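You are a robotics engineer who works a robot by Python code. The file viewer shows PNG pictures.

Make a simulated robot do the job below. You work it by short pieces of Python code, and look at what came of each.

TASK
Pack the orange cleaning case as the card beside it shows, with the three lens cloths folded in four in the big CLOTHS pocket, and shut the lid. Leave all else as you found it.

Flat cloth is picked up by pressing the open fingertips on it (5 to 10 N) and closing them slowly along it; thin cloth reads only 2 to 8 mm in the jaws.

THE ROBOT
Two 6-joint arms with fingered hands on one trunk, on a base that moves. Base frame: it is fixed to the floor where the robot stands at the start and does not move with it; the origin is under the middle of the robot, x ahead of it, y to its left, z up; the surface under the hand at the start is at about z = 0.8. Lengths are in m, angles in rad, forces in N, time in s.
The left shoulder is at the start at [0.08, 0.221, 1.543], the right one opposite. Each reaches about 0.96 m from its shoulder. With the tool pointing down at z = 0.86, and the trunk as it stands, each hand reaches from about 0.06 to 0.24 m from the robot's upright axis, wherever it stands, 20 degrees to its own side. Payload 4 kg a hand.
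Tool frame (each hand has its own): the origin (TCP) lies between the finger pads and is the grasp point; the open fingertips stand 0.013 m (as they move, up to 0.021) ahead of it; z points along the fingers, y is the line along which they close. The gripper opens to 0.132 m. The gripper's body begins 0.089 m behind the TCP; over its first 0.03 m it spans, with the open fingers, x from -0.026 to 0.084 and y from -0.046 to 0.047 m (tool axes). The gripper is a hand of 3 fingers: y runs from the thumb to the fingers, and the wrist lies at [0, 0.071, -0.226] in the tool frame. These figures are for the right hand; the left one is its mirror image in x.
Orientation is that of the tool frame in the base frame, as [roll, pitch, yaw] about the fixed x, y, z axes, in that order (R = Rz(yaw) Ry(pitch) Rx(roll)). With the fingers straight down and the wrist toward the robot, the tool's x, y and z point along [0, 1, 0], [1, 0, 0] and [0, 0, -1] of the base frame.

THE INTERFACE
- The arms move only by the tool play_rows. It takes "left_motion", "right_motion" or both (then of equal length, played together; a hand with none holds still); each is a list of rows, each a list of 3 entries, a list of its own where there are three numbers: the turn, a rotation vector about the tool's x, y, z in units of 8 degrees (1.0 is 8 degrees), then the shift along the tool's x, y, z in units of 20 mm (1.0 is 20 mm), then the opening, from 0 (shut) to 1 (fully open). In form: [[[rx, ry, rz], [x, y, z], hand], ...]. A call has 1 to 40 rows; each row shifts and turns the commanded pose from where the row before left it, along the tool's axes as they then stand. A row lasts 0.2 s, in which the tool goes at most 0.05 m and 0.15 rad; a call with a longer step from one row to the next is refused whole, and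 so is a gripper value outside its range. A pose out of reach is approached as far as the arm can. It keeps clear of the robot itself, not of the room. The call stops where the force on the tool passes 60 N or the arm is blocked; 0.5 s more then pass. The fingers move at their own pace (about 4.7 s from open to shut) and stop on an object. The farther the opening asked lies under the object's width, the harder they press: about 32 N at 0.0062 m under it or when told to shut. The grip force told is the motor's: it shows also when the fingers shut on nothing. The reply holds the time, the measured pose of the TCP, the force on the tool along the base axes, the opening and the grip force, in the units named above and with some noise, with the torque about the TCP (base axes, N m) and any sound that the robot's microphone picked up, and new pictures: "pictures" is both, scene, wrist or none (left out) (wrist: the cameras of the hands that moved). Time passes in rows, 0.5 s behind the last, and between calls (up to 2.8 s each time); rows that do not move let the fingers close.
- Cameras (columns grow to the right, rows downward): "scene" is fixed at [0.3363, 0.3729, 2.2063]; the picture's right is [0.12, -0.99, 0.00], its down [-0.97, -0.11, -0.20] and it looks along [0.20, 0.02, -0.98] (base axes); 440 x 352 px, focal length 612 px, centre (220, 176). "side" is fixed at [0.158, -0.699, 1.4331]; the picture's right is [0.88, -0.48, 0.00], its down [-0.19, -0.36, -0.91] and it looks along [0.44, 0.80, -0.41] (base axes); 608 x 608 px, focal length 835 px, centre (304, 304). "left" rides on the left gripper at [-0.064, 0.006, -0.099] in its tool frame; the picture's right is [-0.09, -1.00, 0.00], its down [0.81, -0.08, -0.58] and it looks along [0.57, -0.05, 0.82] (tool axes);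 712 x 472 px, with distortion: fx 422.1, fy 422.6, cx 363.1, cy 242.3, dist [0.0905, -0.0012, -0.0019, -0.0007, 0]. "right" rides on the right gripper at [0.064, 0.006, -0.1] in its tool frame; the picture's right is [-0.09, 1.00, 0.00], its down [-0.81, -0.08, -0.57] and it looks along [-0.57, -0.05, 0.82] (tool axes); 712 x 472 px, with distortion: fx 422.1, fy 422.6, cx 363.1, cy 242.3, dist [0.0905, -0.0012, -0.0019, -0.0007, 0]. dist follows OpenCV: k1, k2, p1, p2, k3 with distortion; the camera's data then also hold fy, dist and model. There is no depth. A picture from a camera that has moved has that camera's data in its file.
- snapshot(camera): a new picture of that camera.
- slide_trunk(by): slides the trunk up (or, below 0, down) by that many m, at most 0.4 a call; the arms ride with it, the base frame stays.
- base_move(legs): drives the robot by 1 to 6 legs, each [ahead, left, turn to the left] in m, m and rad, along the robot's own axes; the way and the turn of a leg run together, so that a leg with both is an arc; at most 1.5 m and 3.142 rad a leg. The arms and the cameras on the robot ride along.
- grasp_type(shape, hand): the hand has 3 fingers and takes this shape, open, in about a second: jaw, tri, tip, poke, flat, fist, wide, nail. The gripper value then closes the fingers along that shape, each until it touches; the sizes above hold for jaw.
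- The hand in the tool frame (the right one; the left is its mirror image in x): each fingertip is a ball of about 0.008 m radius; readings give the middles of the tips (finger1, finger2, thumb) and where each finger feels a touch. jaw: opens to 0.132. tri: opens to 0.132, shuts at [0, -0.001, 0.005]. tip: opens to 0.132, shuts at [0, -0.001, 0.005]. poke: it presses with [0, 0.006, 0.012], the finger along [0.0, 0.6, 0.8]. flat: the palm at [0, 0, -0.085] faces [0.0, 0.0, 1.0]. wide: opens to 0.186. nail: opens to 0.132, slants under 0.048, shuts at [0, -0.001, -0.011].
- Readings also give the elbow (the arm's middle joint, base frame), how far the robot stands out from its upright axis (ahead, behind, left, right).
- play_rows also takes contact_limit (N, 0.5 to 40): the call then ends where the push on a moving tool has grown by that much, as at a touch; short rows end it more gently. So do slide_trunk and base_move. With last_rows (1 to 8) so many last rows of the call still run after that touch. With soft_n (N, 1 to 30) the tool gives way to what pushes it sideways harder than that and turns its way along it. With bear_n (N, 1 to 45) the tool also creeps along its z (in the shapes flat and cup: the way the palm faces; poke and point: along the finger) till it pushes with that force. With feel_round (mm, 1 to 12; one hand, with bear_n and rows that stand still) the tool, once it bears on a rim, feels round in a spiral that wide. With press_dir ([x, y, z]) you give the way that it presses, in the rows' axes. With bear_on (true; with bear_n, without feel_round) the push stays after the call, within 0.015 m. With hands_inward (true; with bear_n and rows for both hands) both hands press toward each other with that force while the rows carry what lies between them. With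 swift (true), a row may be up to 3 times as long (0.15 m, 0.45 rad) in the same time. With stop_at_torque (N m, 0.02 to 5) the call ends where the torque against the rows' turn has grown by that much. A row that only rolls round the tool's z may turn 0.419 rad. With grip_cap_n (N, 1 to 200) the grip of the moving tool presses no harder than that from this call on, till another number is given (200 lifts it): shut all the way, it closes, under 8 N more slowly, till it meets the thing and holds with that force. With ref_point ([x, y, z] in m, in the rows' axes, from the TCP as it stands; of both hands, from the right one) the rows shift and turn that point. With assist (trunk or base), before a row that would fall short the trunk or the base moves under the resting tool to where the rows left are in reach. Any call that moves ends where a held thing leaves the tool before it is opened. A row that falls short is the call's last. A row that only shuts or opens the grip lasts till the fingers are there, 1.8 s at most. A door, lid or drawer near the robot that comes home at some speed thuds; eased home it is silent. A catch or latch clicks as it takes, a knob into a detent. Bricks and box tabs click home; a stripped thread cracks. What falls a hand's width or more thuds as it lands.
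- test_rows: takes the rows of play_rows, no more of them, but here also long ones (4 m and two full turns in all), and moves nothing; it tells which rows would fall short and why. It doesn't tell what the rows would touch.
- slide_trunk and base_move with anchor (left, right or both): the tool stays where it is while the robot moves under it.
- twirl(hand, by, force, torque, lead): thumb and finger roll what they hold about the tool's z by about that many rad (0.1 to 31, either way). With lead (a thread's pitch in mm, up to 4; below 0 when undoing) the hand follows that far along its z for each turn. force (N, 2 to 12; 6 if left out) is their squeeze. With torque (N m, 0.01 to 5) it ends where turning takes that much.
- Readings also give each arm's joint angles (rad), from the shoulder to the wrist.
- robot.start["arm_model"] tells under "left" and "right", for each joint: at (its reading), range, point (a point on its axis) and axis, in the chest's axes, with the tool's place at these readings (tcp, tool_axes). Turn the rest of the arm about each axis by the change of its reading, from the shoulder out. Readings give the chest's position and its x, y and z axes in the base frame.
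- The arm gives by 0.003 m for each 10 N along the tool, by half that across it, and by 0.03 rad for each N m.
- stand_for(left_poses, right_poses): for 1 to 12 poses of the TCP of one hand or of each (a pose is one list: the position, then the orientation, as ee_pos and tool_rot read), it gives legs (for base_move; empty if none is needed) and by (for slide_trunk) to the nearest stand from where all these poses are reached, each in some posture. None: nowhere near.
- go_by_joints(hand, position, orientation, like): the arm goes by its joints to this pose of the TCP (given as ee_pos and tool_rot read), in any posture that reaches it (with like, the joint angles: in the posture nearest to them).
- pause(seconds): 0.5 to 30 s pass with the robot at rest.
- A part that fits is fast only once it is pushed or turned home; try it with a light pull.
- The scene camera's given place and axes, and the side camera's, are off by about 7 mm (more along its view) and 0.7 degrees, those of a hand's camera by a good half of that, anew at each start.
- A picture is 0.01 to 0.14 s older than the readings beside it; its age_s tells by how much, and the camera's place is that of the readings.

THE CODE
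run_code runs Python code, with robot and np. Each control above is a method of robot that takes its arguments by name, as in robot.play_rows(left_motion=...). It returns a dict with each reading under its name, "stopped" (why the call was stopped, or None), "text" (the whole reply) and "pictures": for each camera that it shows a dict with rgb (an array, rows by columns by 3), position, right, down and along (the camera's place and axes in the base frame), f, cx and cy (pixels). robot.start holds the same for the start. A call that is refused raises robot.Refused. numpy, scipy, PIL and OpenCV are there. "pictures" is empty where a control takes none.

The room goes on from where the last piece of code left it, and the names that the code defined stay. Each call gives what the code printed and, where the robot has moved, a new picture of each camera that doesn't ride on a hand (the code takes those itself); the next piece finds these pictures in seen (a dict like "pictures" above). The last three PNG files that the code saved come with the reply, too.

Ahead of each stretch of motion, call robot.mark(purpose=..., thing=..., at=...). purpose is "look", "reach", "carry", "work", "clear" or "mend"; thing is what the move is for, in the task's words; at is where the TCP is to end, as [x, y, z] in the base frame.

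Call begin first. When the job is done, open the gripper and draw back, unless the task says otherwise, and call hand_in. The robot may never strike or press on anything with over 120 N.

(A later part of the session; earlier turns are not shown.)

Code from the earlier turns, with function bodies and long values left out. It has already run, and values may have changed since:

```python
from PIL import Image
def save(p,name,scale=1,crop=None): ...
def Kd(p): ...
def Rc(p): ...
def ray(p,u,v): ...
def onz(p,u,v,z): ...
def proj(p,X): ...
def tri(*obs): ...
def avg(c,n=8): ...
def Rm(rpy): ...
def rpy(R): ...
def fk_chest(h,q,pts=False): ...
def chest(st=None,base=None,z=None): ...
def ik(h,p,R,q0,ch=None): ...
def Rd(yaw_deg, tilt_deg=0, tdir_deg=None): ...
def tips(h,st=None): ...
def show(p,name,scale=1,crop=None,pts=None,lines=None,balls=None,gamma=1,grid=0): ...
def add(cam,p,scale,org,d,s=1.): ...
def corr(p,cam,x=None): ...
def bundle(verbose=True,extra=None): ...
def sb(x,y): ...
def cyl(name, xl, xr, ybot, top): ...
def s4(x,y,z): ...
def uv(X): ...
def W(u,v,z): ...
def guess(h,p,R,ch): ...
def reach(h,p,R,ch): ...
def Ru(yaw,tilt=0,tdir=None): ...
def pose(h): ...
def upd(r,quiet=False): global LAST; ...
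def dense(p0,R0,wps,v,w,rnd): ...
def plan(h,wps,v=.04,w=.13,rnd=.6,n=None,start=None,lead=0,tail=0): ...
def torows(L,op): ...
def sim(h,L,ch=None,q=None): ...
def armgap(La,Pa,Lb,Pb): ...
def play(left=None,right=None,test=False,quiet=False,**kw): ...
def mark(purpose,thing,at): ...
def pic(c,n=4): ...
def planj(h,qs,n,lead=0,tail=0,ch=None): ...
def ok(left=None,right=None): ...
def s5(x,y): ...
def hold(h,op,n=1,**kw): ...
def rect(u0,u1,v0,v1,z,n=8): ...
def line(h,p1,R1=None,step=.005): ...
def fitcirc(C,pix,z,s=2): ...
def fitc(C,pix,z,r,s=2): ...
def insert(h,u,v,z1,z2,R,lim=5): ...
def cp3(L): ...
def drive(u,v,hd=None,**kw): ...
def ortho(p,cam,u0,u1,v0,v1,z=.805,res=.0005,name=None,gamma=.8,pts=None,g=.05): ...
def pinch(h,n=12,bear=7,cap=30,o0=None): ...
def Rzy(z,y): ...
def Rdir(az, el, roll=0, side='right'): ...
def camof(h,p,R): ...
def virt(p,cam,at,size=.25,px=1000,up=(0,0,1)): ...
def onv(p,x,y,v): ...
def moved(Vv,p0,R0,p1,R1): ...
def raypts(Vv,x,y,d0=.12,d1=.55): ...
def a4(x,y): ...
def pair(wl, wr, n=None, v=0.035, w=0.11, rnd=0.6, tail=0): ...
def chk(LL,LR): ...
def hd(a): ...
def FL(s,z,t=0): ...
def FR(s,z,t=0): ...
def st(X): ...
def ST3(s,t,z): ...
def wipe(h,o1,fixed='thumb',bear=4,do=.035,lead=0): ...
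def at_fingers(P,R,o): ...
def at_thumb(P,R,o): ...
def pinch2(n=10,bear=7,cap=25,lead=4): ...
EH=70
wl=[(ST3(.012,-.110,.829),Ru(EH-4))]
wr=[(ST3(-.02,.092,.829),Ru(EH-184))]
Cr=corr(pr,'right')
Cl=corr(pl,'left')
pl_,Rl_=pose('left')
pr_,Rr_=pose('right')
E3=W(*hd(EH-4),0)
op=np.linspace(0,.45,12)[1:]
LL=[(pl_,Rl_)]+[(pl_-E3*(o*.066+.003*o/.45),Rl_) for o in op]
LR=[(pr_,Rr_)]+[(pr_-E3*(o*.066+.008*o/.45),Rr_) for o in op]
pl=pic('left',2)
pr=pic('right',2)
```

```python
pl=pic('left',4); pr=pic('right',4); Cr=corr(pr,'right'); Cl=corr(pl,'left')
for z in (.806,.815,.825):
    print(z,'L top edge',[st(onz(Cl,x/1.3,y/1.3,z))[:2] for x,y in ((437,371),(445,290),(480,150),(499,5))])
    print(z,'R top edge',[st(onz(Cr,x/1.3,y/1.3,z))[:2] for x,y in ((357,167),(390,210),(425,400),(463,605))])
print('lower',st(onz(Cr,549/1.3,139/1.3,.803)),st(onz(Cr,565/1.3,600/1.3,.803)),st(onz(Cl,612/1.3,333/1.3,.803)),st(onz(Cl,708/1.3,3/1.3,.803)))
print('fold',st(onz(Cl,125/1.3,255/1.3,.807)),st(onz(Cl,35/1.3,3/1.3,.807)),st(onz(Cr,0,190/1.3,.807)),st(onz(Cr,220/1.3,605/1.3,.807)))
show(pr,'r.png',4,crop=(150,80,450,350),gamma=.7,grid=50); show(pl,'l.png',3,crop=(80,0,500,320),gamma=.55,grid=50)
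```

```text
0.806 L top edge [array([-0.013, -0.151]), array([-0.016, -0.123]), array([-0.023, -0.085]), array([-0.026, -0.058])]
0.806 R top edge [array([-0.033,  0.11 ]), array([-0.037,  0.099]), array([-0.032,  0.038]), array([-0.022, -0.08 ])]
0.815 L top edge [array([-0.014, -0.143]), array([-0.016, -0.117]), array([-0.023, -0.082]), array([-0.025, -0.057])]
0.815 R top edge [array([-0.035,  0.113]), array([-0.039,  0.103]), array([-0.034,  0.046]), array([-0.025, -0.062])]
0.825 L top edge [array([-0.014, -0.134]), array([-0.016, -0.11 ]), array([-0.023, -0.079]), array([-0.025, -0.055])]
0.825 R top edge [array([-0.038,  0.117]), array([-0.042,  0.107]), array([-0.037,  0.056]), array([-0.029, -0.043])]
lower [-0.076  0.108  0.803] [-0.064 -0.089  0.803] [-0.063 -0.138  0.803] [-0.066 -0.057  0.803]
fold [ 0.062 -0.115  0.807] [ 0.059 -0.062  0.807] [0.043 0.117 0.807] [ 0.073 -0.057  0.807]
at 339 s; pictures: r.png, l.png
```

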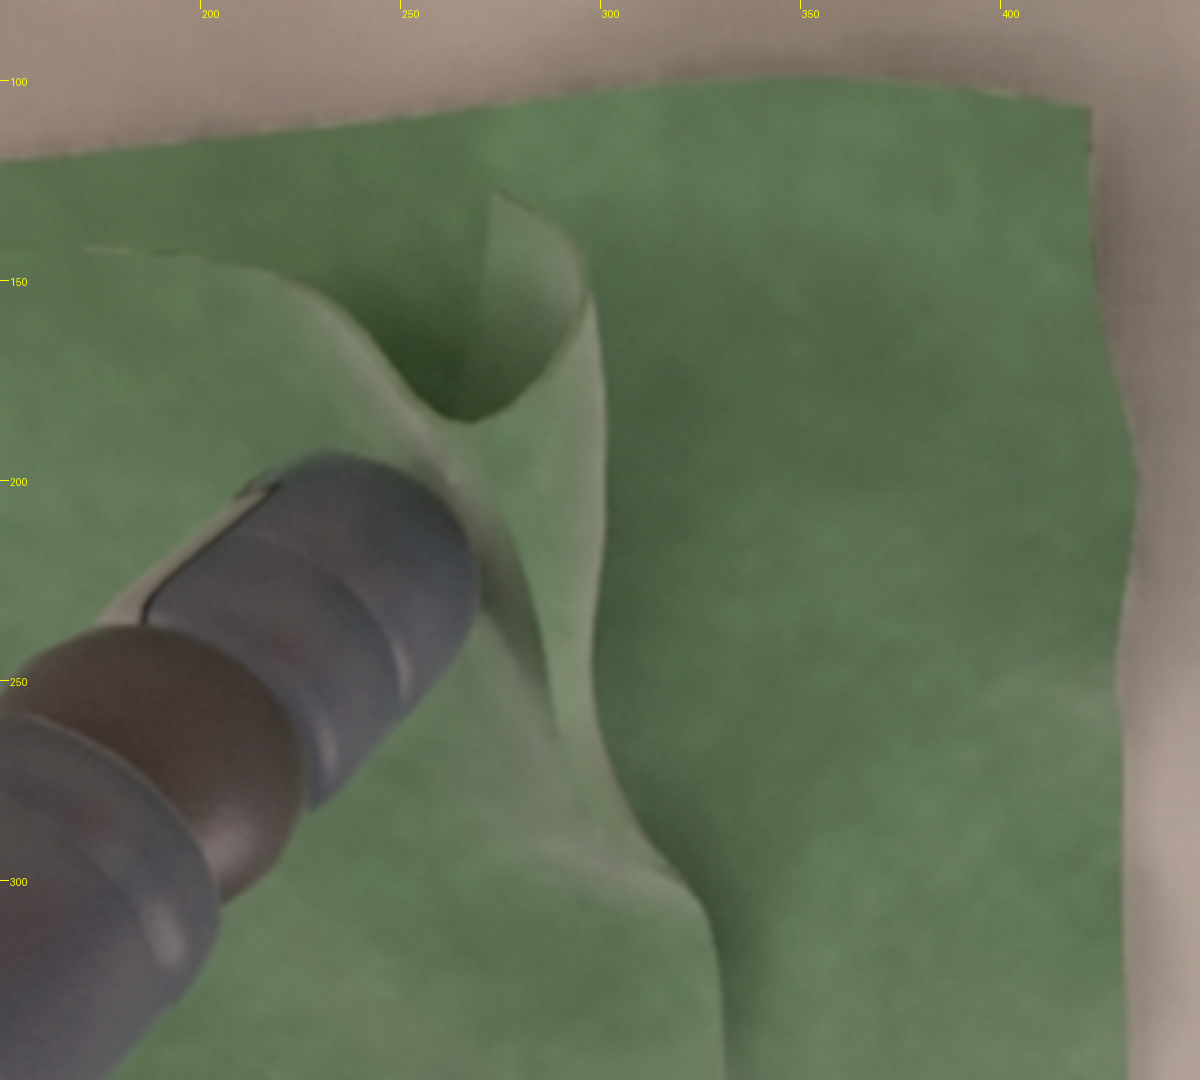

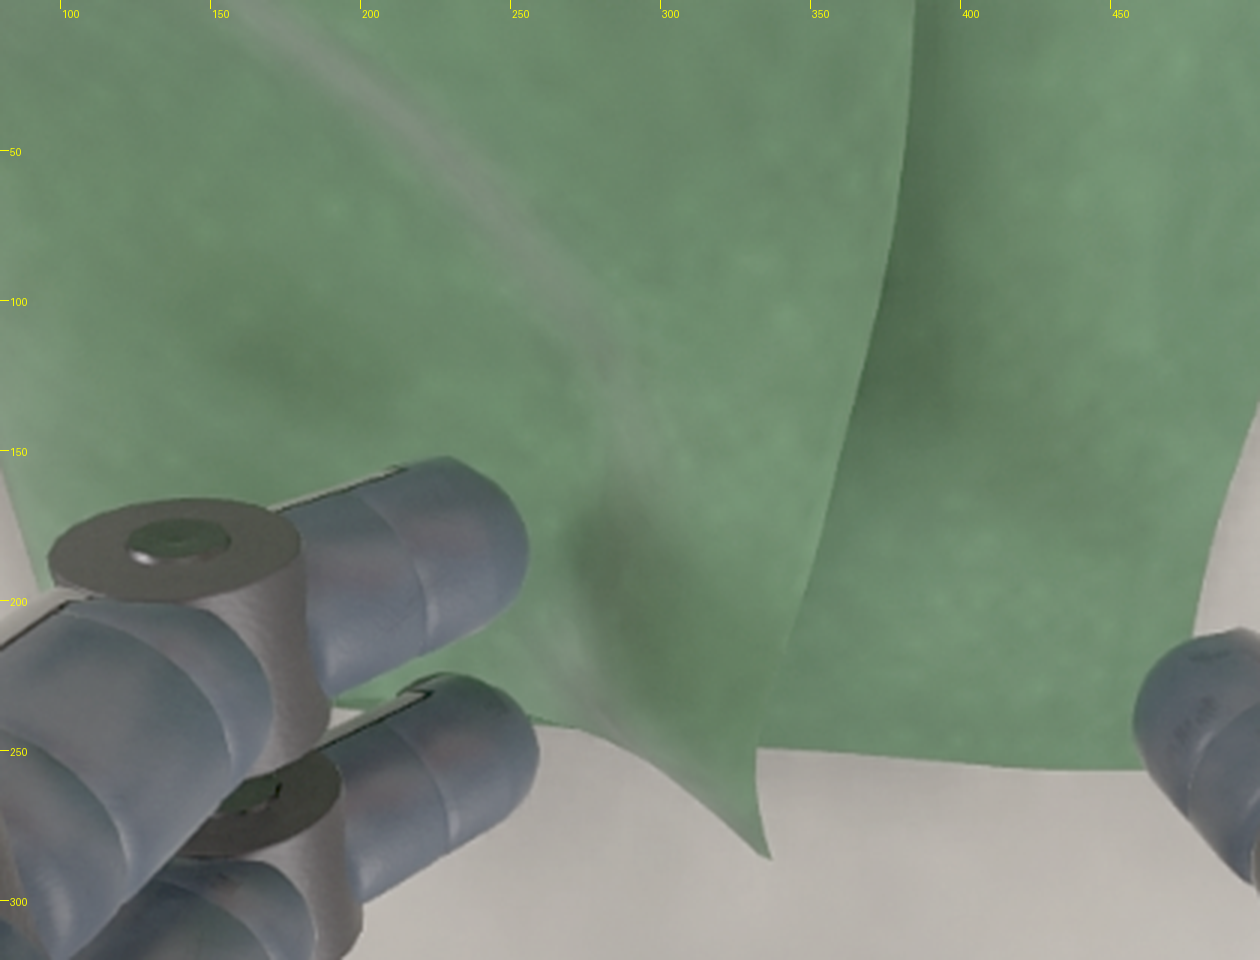

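```python
pl=pic('left',10); pr=pic('right',10)
def enh(p,crop,scale,name,lo=None,hi=None,ch=1):
    a=p['rgb'][crop[1]:crop[3],crop[0]:crop[2],ch].astype(float); lo=np.percentile(a,1) if lo is None else lo; hi=np.percentile(a,99) if hi is None else hi
    im=Image.fromarray(np.clip((a-lo)/(hi-lo)*255,0,255).astype(np.uint8)); im=im.resize((int(im.width*scale),int(im.height*scale)),Image.LANCZOS); im.save(name)
enh(pl,(330,0,600,300),3.2,'l.png'); enh(pr,(300,70,520,472),2.5,'r.png')
ps=pic('side',8); show(ps,'s.png',8,crop=(0,200,60,300),grid=10)
```

```text
at 339 s; pictures: l.png, r.png, s.png
```

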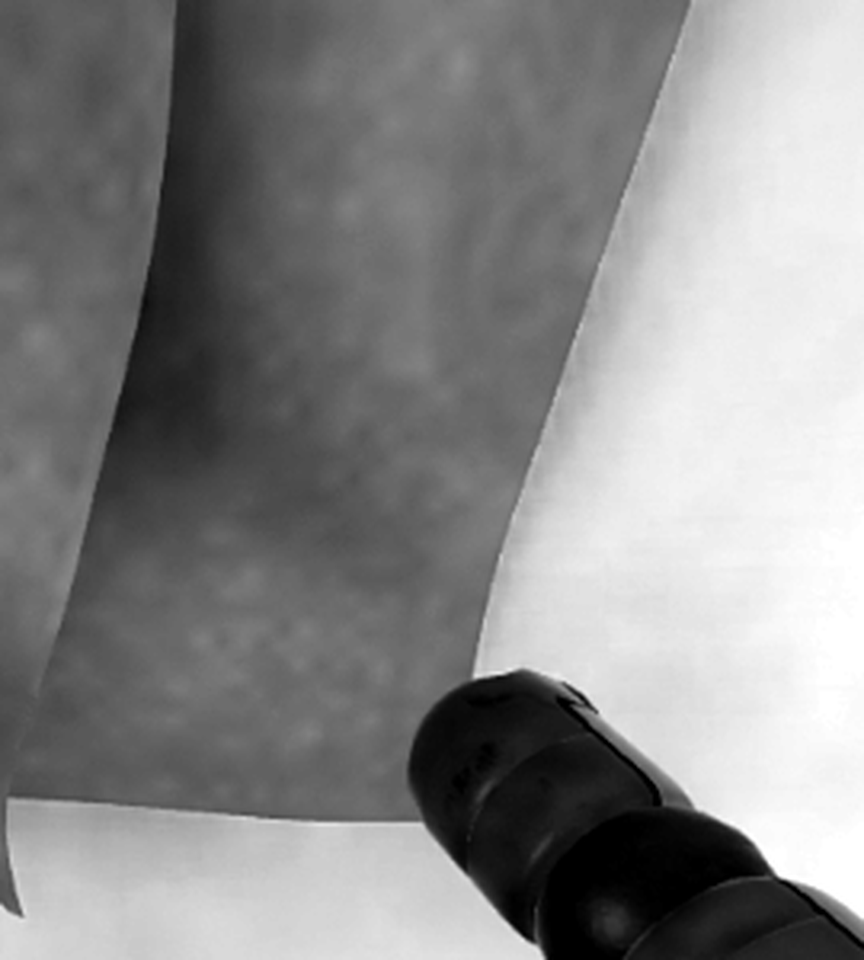

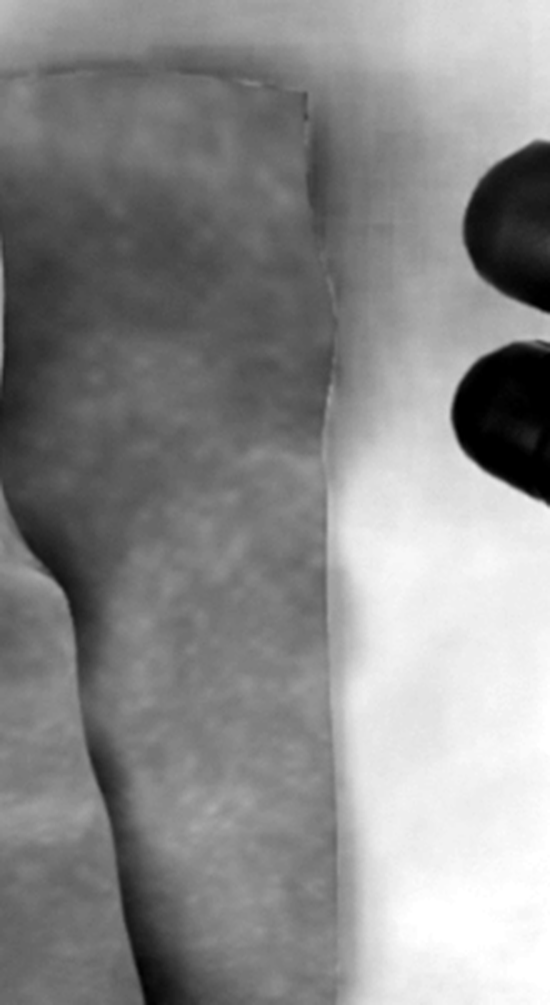

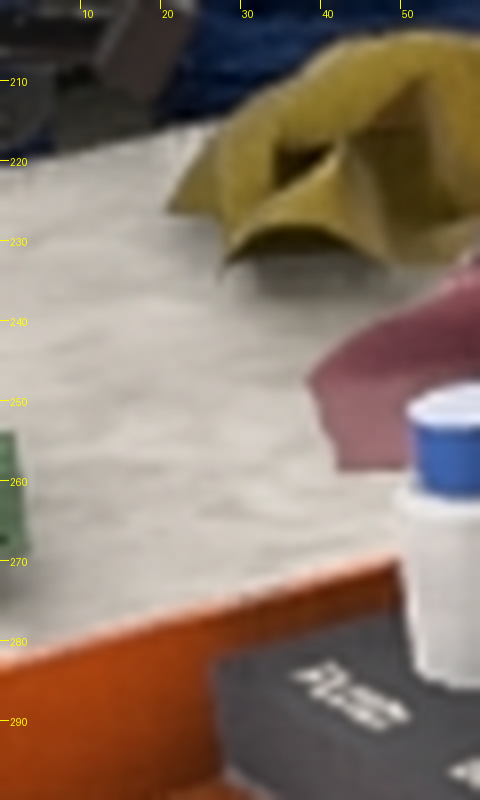

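```python
Cl0=corr(pl,'left'); Cr0=corr(pr,'right')
pl_,Rl_=pose('left'); pr_,Rr_=pose('right')
wl=[(pl_+[0,0,.035]+.003*E3,Rl_,.012),(pl_+[0,0,.085]-.02*E3,Ru(66,14,-10))]
wr=[(pr_+[0,0,.035]+.005*E3,Rr_,.012),(W(.585,.90,.93),Ru(-95,8,60))]
LL,LR=pair(wl,wr,v=.018,w=.1); chk(LL,LR)
if ok(LL,LR):
    r=play(LL,LR)
    pl=pic('left',3); show(pl,'l.png',1.4,gamma=.6); pr=pic('right',3); show(pr,'r.png',1.4,gamma=.7)
```

```text
left rows 10 maxerr 0.0000 minmargin 0.25 at 5 min elbow 1.62 q [-0.37 -0.14  0.    2.    0.65 -1.64  1.55]
right rows 10 maxerr 0.0000 minmargin 0.51 at 10 min elbow 1.20 q [-0.16  0.3   0.    1.49  0.78 -1.5   1.86]
armgap 0.196 tcp dist 0.196..0.204
t 342.2 stopped: None
  left xyz [0.1603 1.0435 0.9141] uv [0.4046 0.9751 0.9141] yaw 66.2 z [ 0.243  0.014 -0.97 ] F [-0.1, 0.6, -0.5] w 0.0583 g 0.0
  right xyz [0.3532 1.0124 0.9303] uv [0.5845 0.8989 0.9303] yaw -94.6 z [ 0.045  0.14  -0.989] F [0.4, -1.0, -0.1] w 0.0589 g 0.1
  | left joints allow a turn about the tool's z of: [0.524, -1.222]
  | right joints allow a turn about the tool's z of: [1.047, -0.873]
at 342 s; pictures: scene, side, l.png, r.png
```

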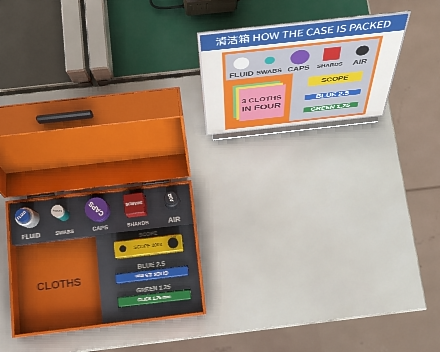

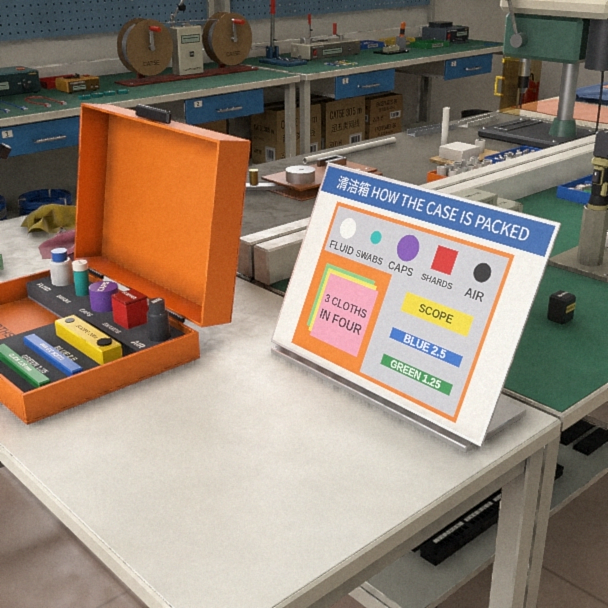

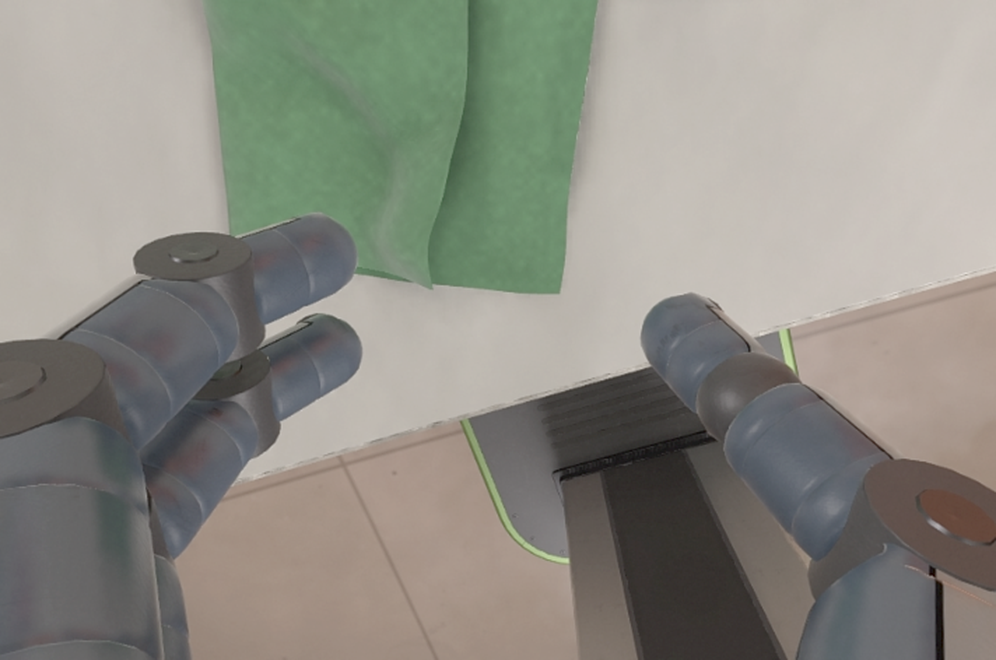

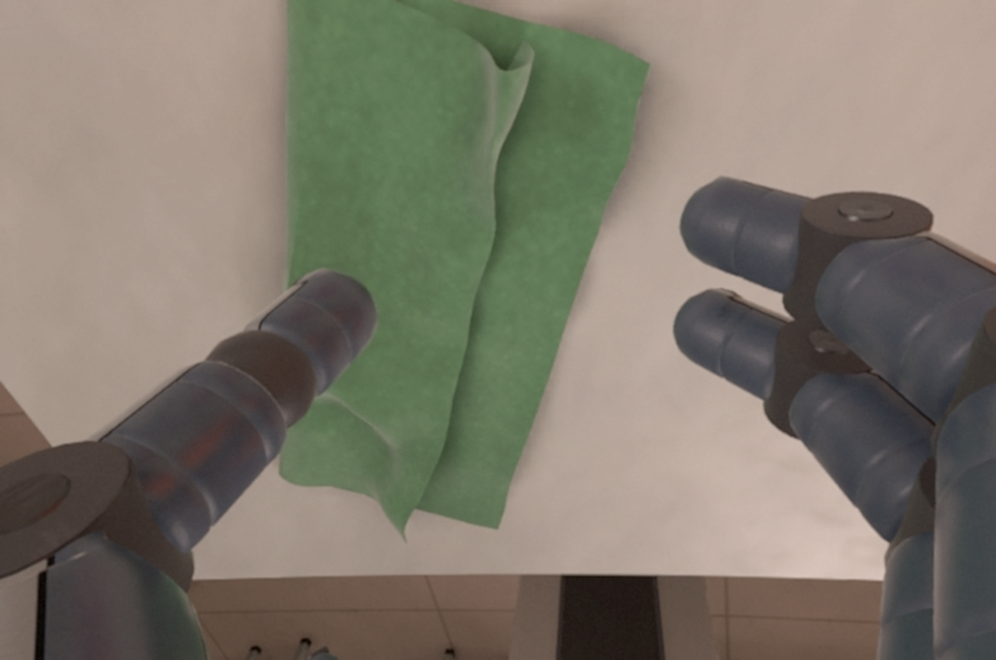

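```python
Cl=corr(pl,'left'); Cr=corr(pr,'right')
X,res=tri((Cl0,337,286),(Cl,432/1.4,289/1.4),(Cr,405/1.4,540/1.4)); print('D',st(X),res)
X,res=tri((Cr0,273,127),(Cr,524/1.4,42/1.4)); print('R tip',st(X),res)
X,res=tri((Cr0,265,185),(Cr,503/1.4,70/1.4)); print('arch top',st(X),res)
X,res=tri((Cl,560/1.4,293/1.4),(Cr,499/1.4,528/1.4)); print('B',st(X),res)
# edge curve: intersect right-view rays with left-view edge rays
eL=np.array([(430,250),(445,180),(460,125),(467,60),(468,5)])/1.4; eR=np.array([(405,538),(420,497),(440,455),(455,400),(468,345),(480,285),(493,240)])/1.4
dense_=np.concatenate([np.linspace(a,b,20) for a,b in zip(eR[:-1],eR[1:])])
for a in eL:
    best=min((tri((Cl,*a),(Cr,*b)) for b in dense_),key=lambda x:sum(x[1])); print(st(best[0]),best[1])
ortho(pr,'right',.36,.68,.82,1.14,z=.808,res=.00035,name='b.png',gamma=.8); show(pr,'r.png',4,crop=(180,220,400,400),gamma=.7,grid=50)
```

```text
D [-0.015 -0.131  0.83 ] [0.0007, 0.0003, 0.0004]
R tip [-0.032  0.109  0.802] [0.0003, 0.0003]
arch top [-0.029  0.102  0.823] [0.0011, 0.0011]
B [-0.061 -0.139  0.804] [0.0009, 0.0009]
[-0.016 -0.115  0.842] [0.0003, 0.0003]
[-0.02  -0.094  0.832] [0.0, 0.0]
[-0.024 -0.078  0.826] [0.0, 0.0]
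[-0.027 -0.06   0.831] [0.0, 0.0]
[-0.029 -0.048  0.847] [0.0, 0.0]
at 342 s; pictures: b.png, r.png
```

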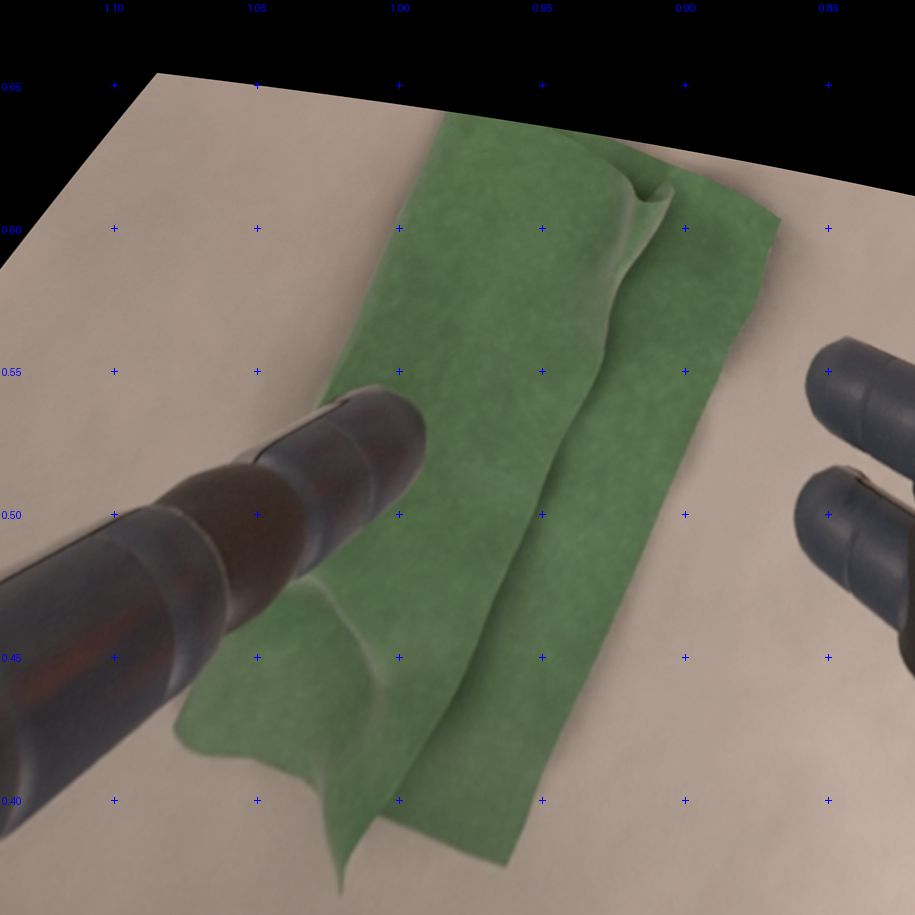

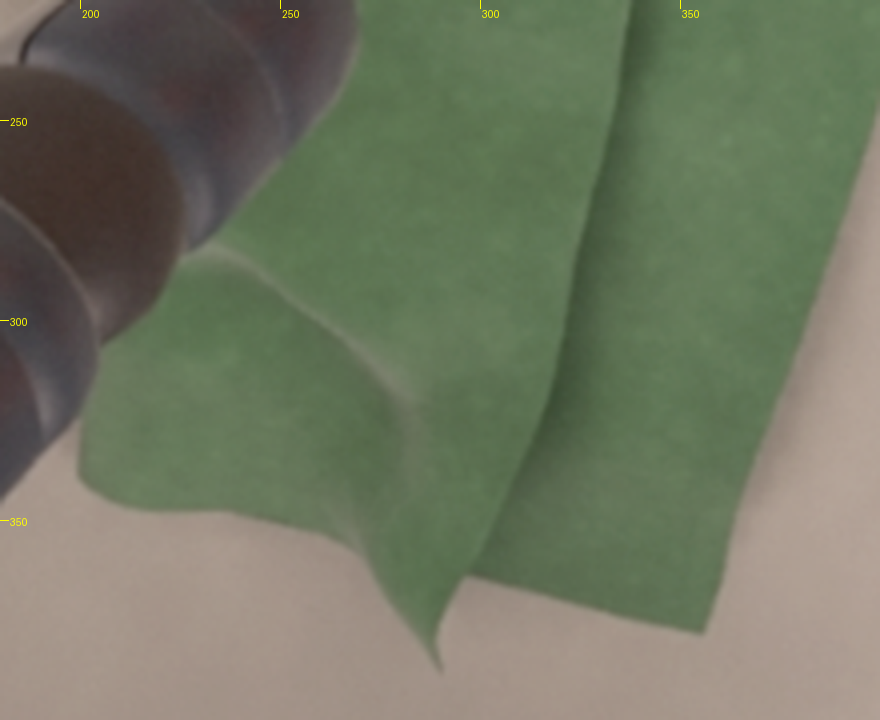

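```python
Rl=Ru(72)
L=plan('left',[(ST3(-.017,-.113,.86),Rl),(ST3(-.017,-.113,.827),Rl,.01)],v=.018); sim('left',L)
op=np.maximum(.45-.035*np.arange(1,len(L)),.25)
if ok((L,op)):
    mark('mend','green lens cloth',L[-1][0])
    play(left=(L,op),quiet=True)
    r=hold('left',0,1,grip_cap_n=15)
    pl=pic('left',3); show(pl,'l.png',1.4,gamma=.6); pr=pic('right',3); show(pr,'r.png',1.4,gamma=.7)
```

```text
left rows 10 maxerr 0.0000 minmargin 0.32 at 5 min elbow 1.63 q [-0.28 -0.03  0.    1.63  0.7  -1.62  1.56]
t 346.9 stopped: None
  left xyz [0.1635 1.068  0.8274] uv [0.4135 0.9982 0.8274] yaw 71.8 z [-0.002 -0.003 -1.   ] F [0.2, 0.7, -0.2] w 0.0 g 14.8
  right xyz [0.3531 1.0125 0.9297] uv [0.5844 0.899  0.9297] yaw -94.6 z [ 0.045  0.14  -0.989] F [0.4, -1.0, 0.3] w 0.0589 g 0.1
  | left_mean force: [0.21, 0.61, -0.2]
  | right_mean force: [0.53, -0.88, -0.04]
  | left joints allow a turn about the tool's z of: [0.698, -1.222]
at 347 s; pictures: scene, side, l.png, r.png
```

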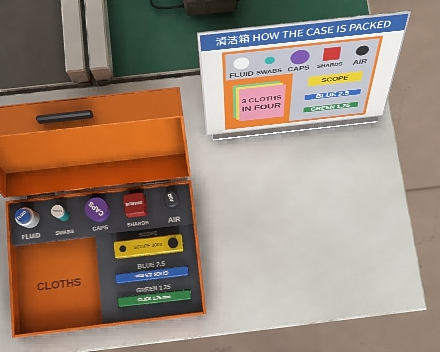

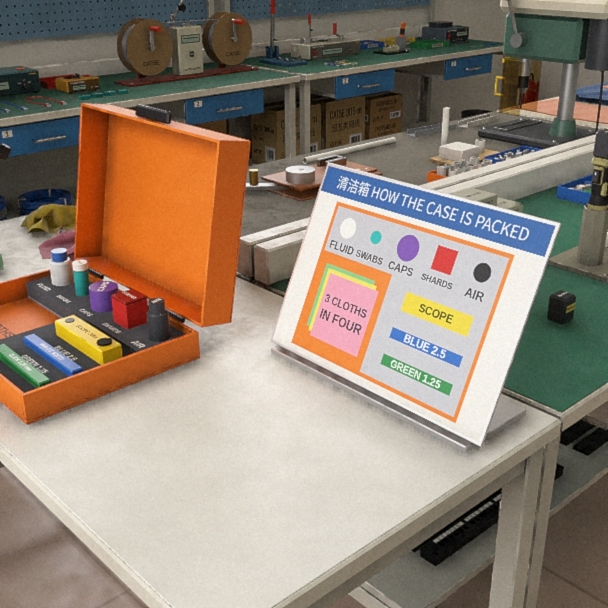

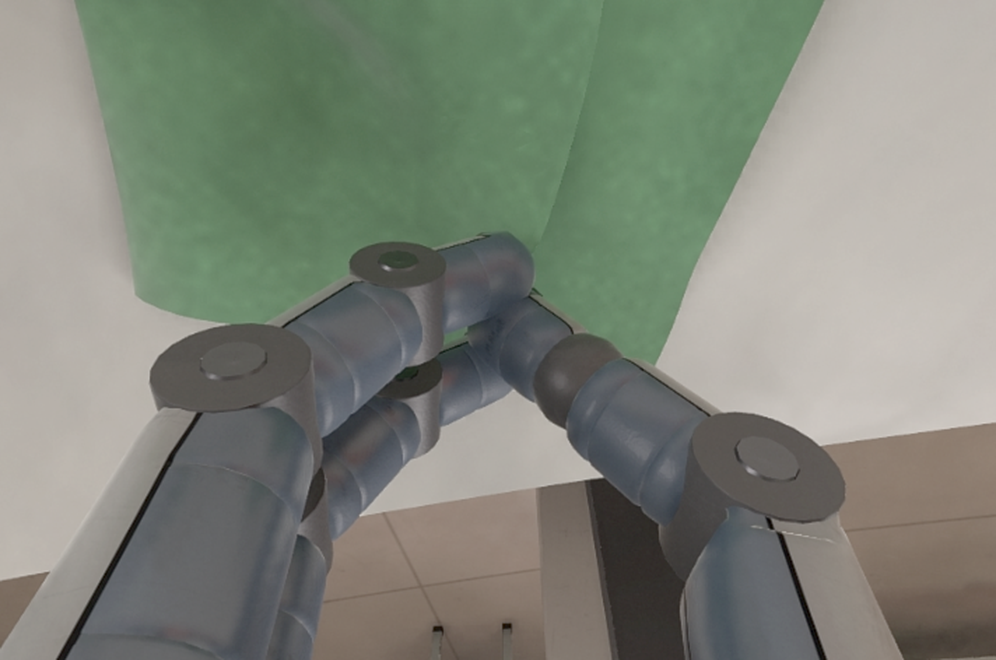

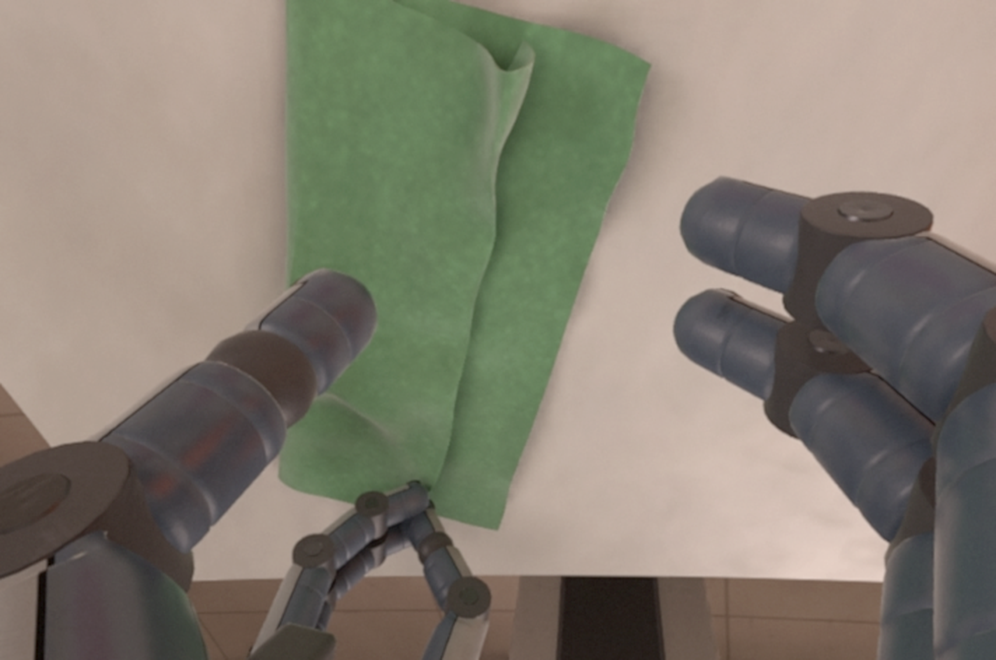

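```python
Rr=Ru(-112); Rl=Ru(68)
pl_,_=pose('left')
wl=[(pl_+[0,0,.025],Ru(72)),(ST3(-.035,-.095,.865),Rl)]
wr=[(ST3(-.03,.096,.86),Rr),(ST3(-.03,.096,.8205),Rr,.01)]
LL,LR=pair(wl,wr,v=.016,w=.09); chk(LL,LR); n=len(LL)-1
opl=np.r_[0,0,np.minimum(.04*np.arange(1,n-1),.42)]; opr=np.maximum(.45-.035*np.arange(1,n+1),.26)
if ok((LL,opl),(LR,opr)):
    mark('mend','green lens cloth',LR[-1][0])
    play((LL,opl),(LR,opr),quiet=True)
    pr0=pic('right',2); show(pr0,'r0.png',1,gamma=.7)
    r=hold('right',0,1,grip_cap_n=15)
    pr=pic('right',3); show(pr,'r.png',1.4,gamma=.7)
```

```text
left rows 10 maxerr 0.0000 minmargin 0.29 at 10 min elbow 1.63 q [-0.33  0.03  0.    1.68  0.71 -1.72  1.62]
right rows 10 maxerr 0.0000 minmargin 0.51 at 0 min elbow 1.07 q [-0.24  0.39  0.    1.07  0.62 -1.09  2.01]
armgap 0.183 tcp dist 0.196..0.222
t 352.0 stopped: None
  left xyz [0.1789 1.0472 0.8647] uv [0.4235 0.9743 0.8647] yaw 68.2 z [ 0.     0.004 -1.   ] F [0.3, 0.6, -1.1] w 0.0419 g 0.0
  right xyz [0.3694 1.0324 0.8205] uv [0.605  0.9145 0.8205] yaw -111.8 z [-0.004  0.002 -1.   ] F [0.2, -0.5, -0.9] w 0.0 g 14.6
  | left_mean force: [0.13, 0.59, -1.05]
  | right_mean force: [0.33, -0.41, -0.79]
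  | right joints allow a turn about the tool's z of: [0.698, -1.222]
at 352 s; pictures: scene, side, r0.png, r.png
```

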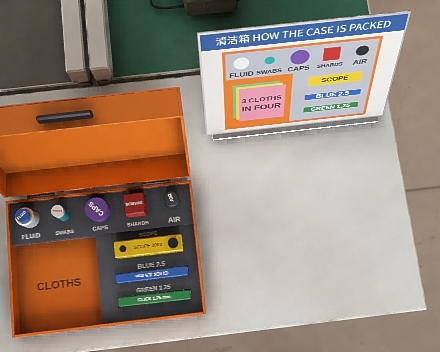

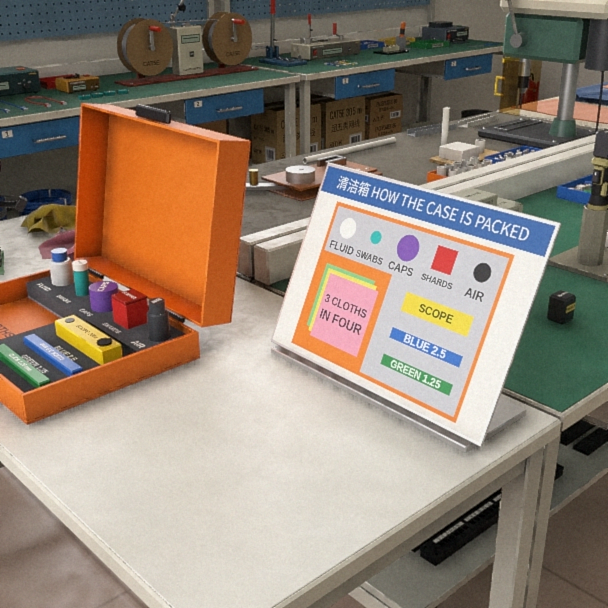

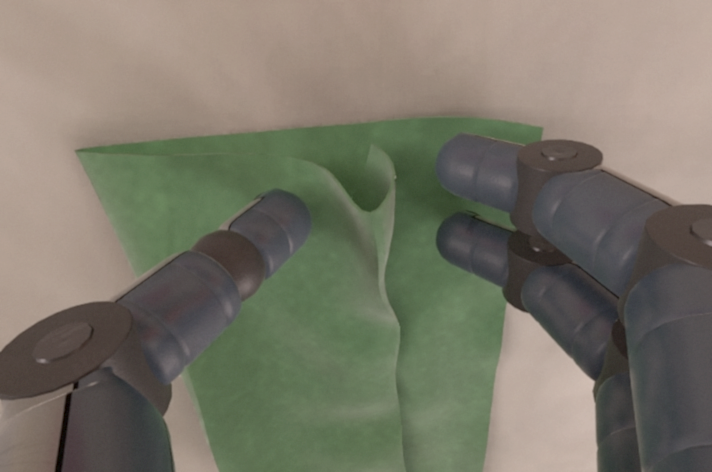

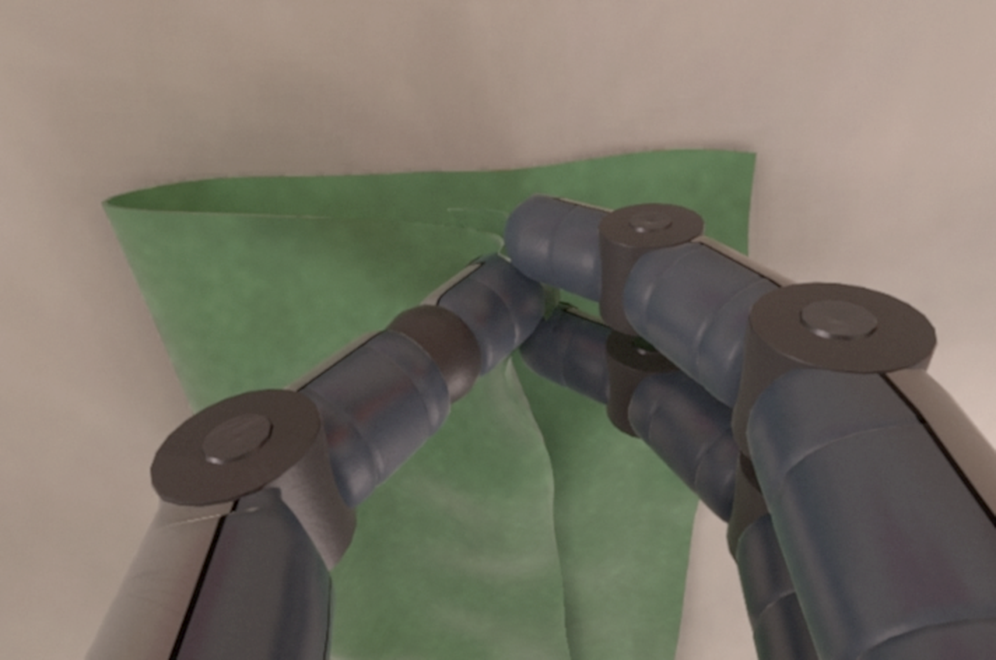

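```python
L=plan('right',[(ST3(-.018,.094,.862),Ru(-112))],v=.01)
r=play(right=L)
pr=pic('right',3); show(pr,'r.png',1.3,gamma=.7); pl=pic('left',3); show(pl,'l.png',1.3,gamma=.6)
```

```text
t 353.8 stopped: None
  left xyz [0.1789 1.0472 0.8647] uv [0.4235 0.9743 0.8647] yaw 68.2 z [ 0.     0.004 -1.   ] F [0.1, 0.5, -1.0] w 0.0419 g 0.1
  right xyz [0.3686 1.0446 0.8618] uv [0.6071 0.9265 0.8618] yaw -112.3 z [-0.003 -0.006 -1.   ] F [0.2, 0.2, -1.1] w 0.0 g 15.1
  | right joints allow a turn about the tool's z of: [0.698, -1.745]
at 355 s; pictures: scene, side, r.png, l.png
```

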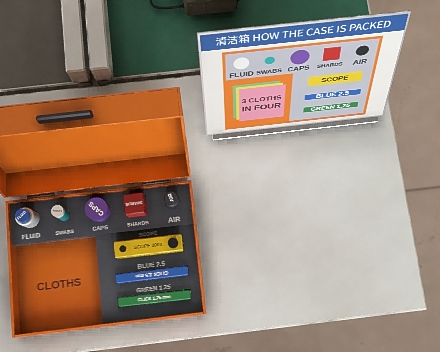

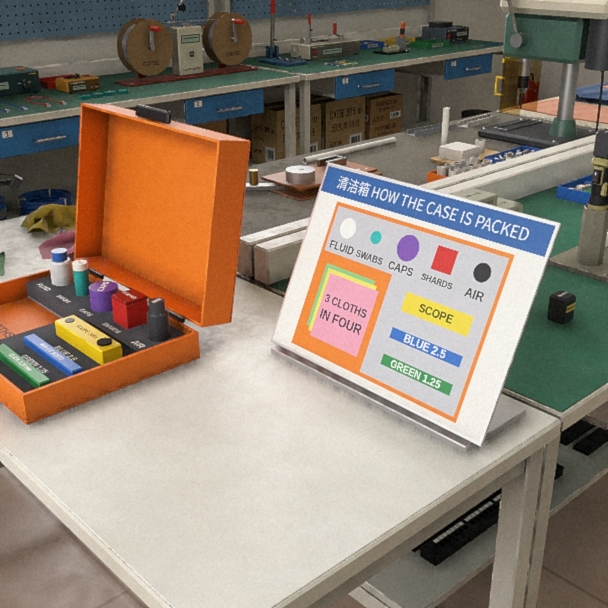

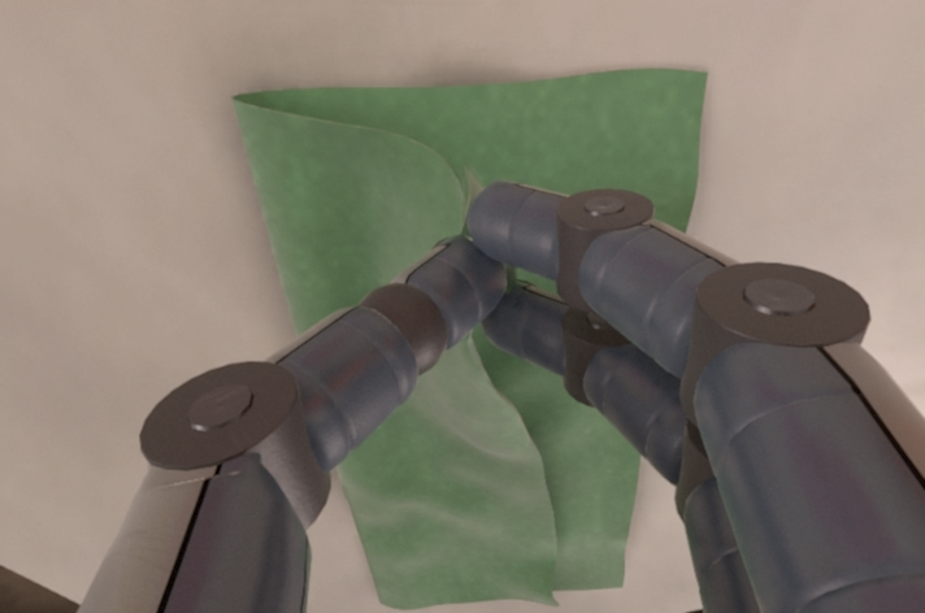

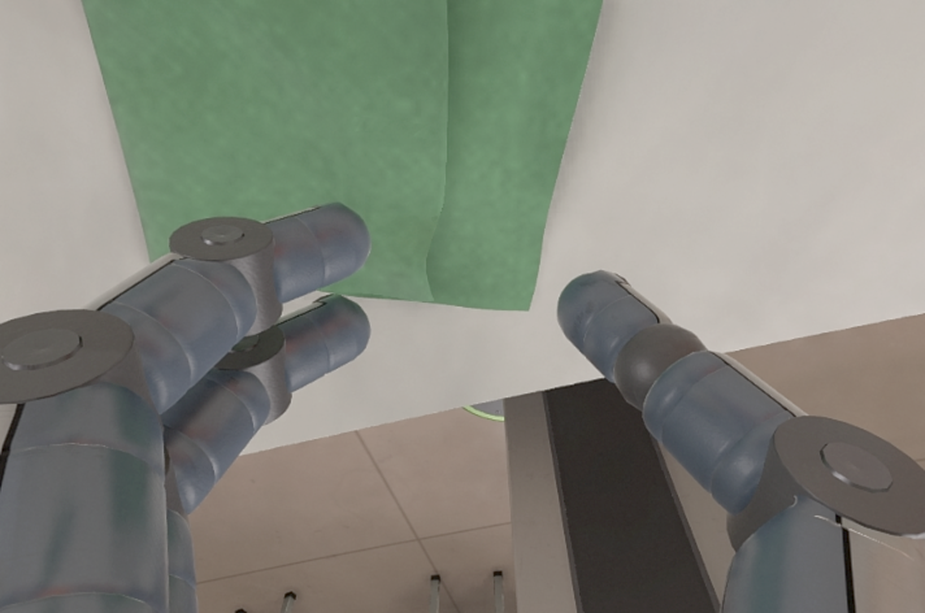

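```python
Rl=Ru(68,32,18); oL=.42
def thumbpose(s,t,z,R,o=oL): return at_thumb(ST3(s,t,z),R,o)
wl=[(thumbpose(-.058,-.02,.84,Rl),Rl),(thumbpose(-.055,-.015,.8145,Rl),Rl,.01)]
wr=[(ST3(-.01,.094,.874),Ru(-112,6,150)),(ST3(-.005,.094,.88),Ru(-112,8,150))]
LL,LR=pair(wl,wr,v=.016,w=.09); chk(LL,LR)
p,R=LL[-1]; print('cam',st(p+R@[-.084,0,-.1]),'fingers',[st(p+R@[x,.036,.005]) for x in (-.012,.012)])
if ok((LL,oL),LR):
    mark('mend','green lens cloth',LL[-1][0])
    r=play((LL,oL),LR)
    pr=pic('right',3); show(pr,'r.png',1.3,gamma=.7); pl=pic('left',3); show(pl,'l.png',1.3,gamma=.6)
```

```text
left rows 12 maxerr 0.0000 minmargin 0.30 at 0 min elbow 1.60 q [-0.5  -0.02  0.    1.6   0.33 -1.18  1.47]
right rows 12 maxerr 0.0000 minmargin 0.74 at 12 min elbow 1.10 q [-0.24  0.48  0.    1.1   0.67 -1.27  2.15]
armgap 0.12 tcp dist 0.120..0.190
cam [-0.063  0.016  0.949] fingers [array([ 0.012, -0.007,  0.843]), array([ 0.015, -0.029,  0.834])]
t 360.6 stopped: None
  left xyz [0.2568 1.0523 0.83  ] uv [0.5004 0.9607 0.83  ] yaw 72.4 z [ 0.451  0.278 -0.848] F [-0.6, 0.1, 0.0] w 0.0552 g 0.1
  right xyz [0.3702 1.0556 0.8793] uv [0.6113 0.9368 0.8793] yaw -112.0 z [-0.124  0.04  -0.991] F [0.4, 0.3, -0.5] w 0.0 g 15.2
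  | left joints allow a turn about the tool's z of: [4.887, -1.047]
  | right joints allow a turn about the tool's z of: [0.698, -1.222]
at 361 s; pictures: scene, side, r.png, l.png
```

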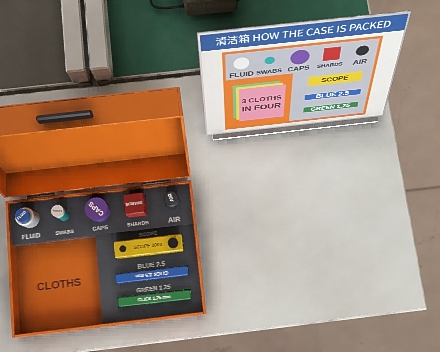

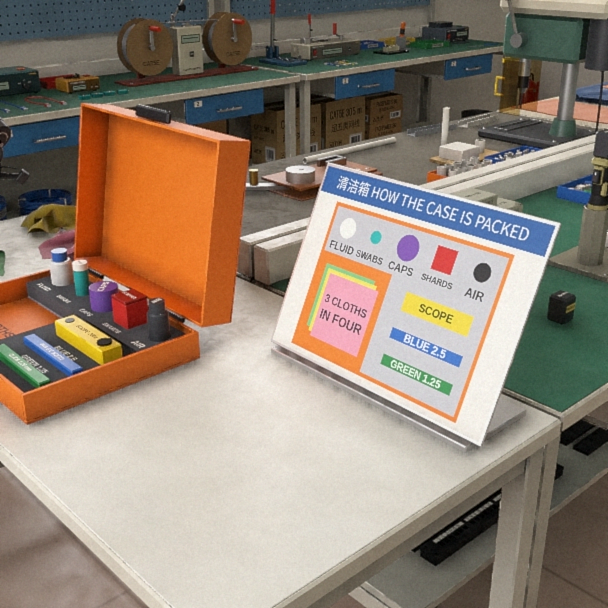

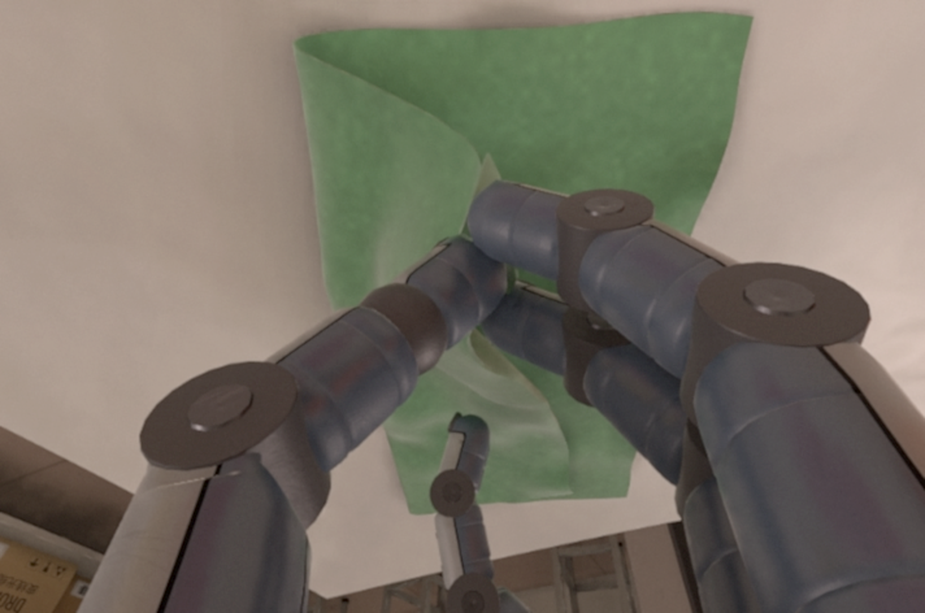

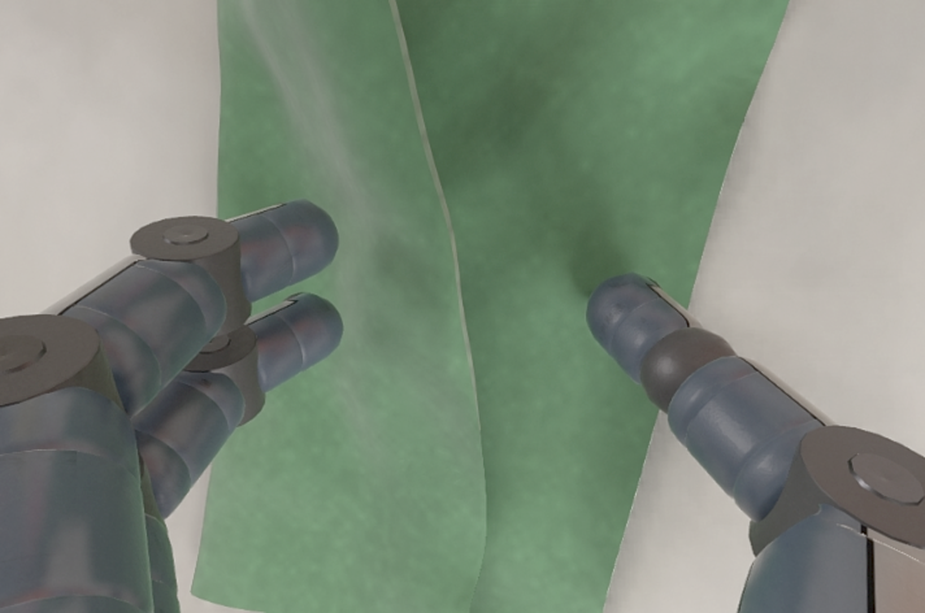

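```python
Cl=corr(pl,'left'); Cr=corr(pr,'right')
def curve_tri(Ca,ea,Cb,eb):
    d=np.concatenate([np.linspace(a,b,25) for a,b in zip(eb[:-1],eb[1:])])
    return [min((tri((Ca,*a),(Cb,*b)) for b in d),key=lambda x:sum(x[1])) for a in ea]
show(pr,'r.png',4,crop=(290,230,510,410),gamma=.7,grid=20)
eL=np.array([(393,0),(425,135),(453,235),(470,350),(484,470),(486,540),(472,610)])/1.3
eR=np.array([(482,335),(510,360),(545,400),(565,440),(571,492)])/1.3
for X,res in curve_tri(Cl,eL,Cr,eR): print(st(X),res)
print([st(t) for t in tips('left')])
```

```text
[-0.008  0.035  0.848] [0.0, 0.0]
[-0.013  0.015  0.839] [0.0, 0.0]
[-0.019 -0.004  0.835] [0.0002, 0.0002]
[-0.02  -0.033  0.813] [0.0001, 0.0001]
[-0.016 -0.088  0.762] [0.0, 0.0]
[-0.001 -0.178  0.662] [0.0, 0.0]
[-0.029 -0.104  0.811] [0.0, 0.0]
[array([ 0.012, -0.006,  0.843]), array([ 0.015, -0.028,  0.833]), array([-0.056, -0.015,  0.815])]
at 361 s; pictures: r.png
```

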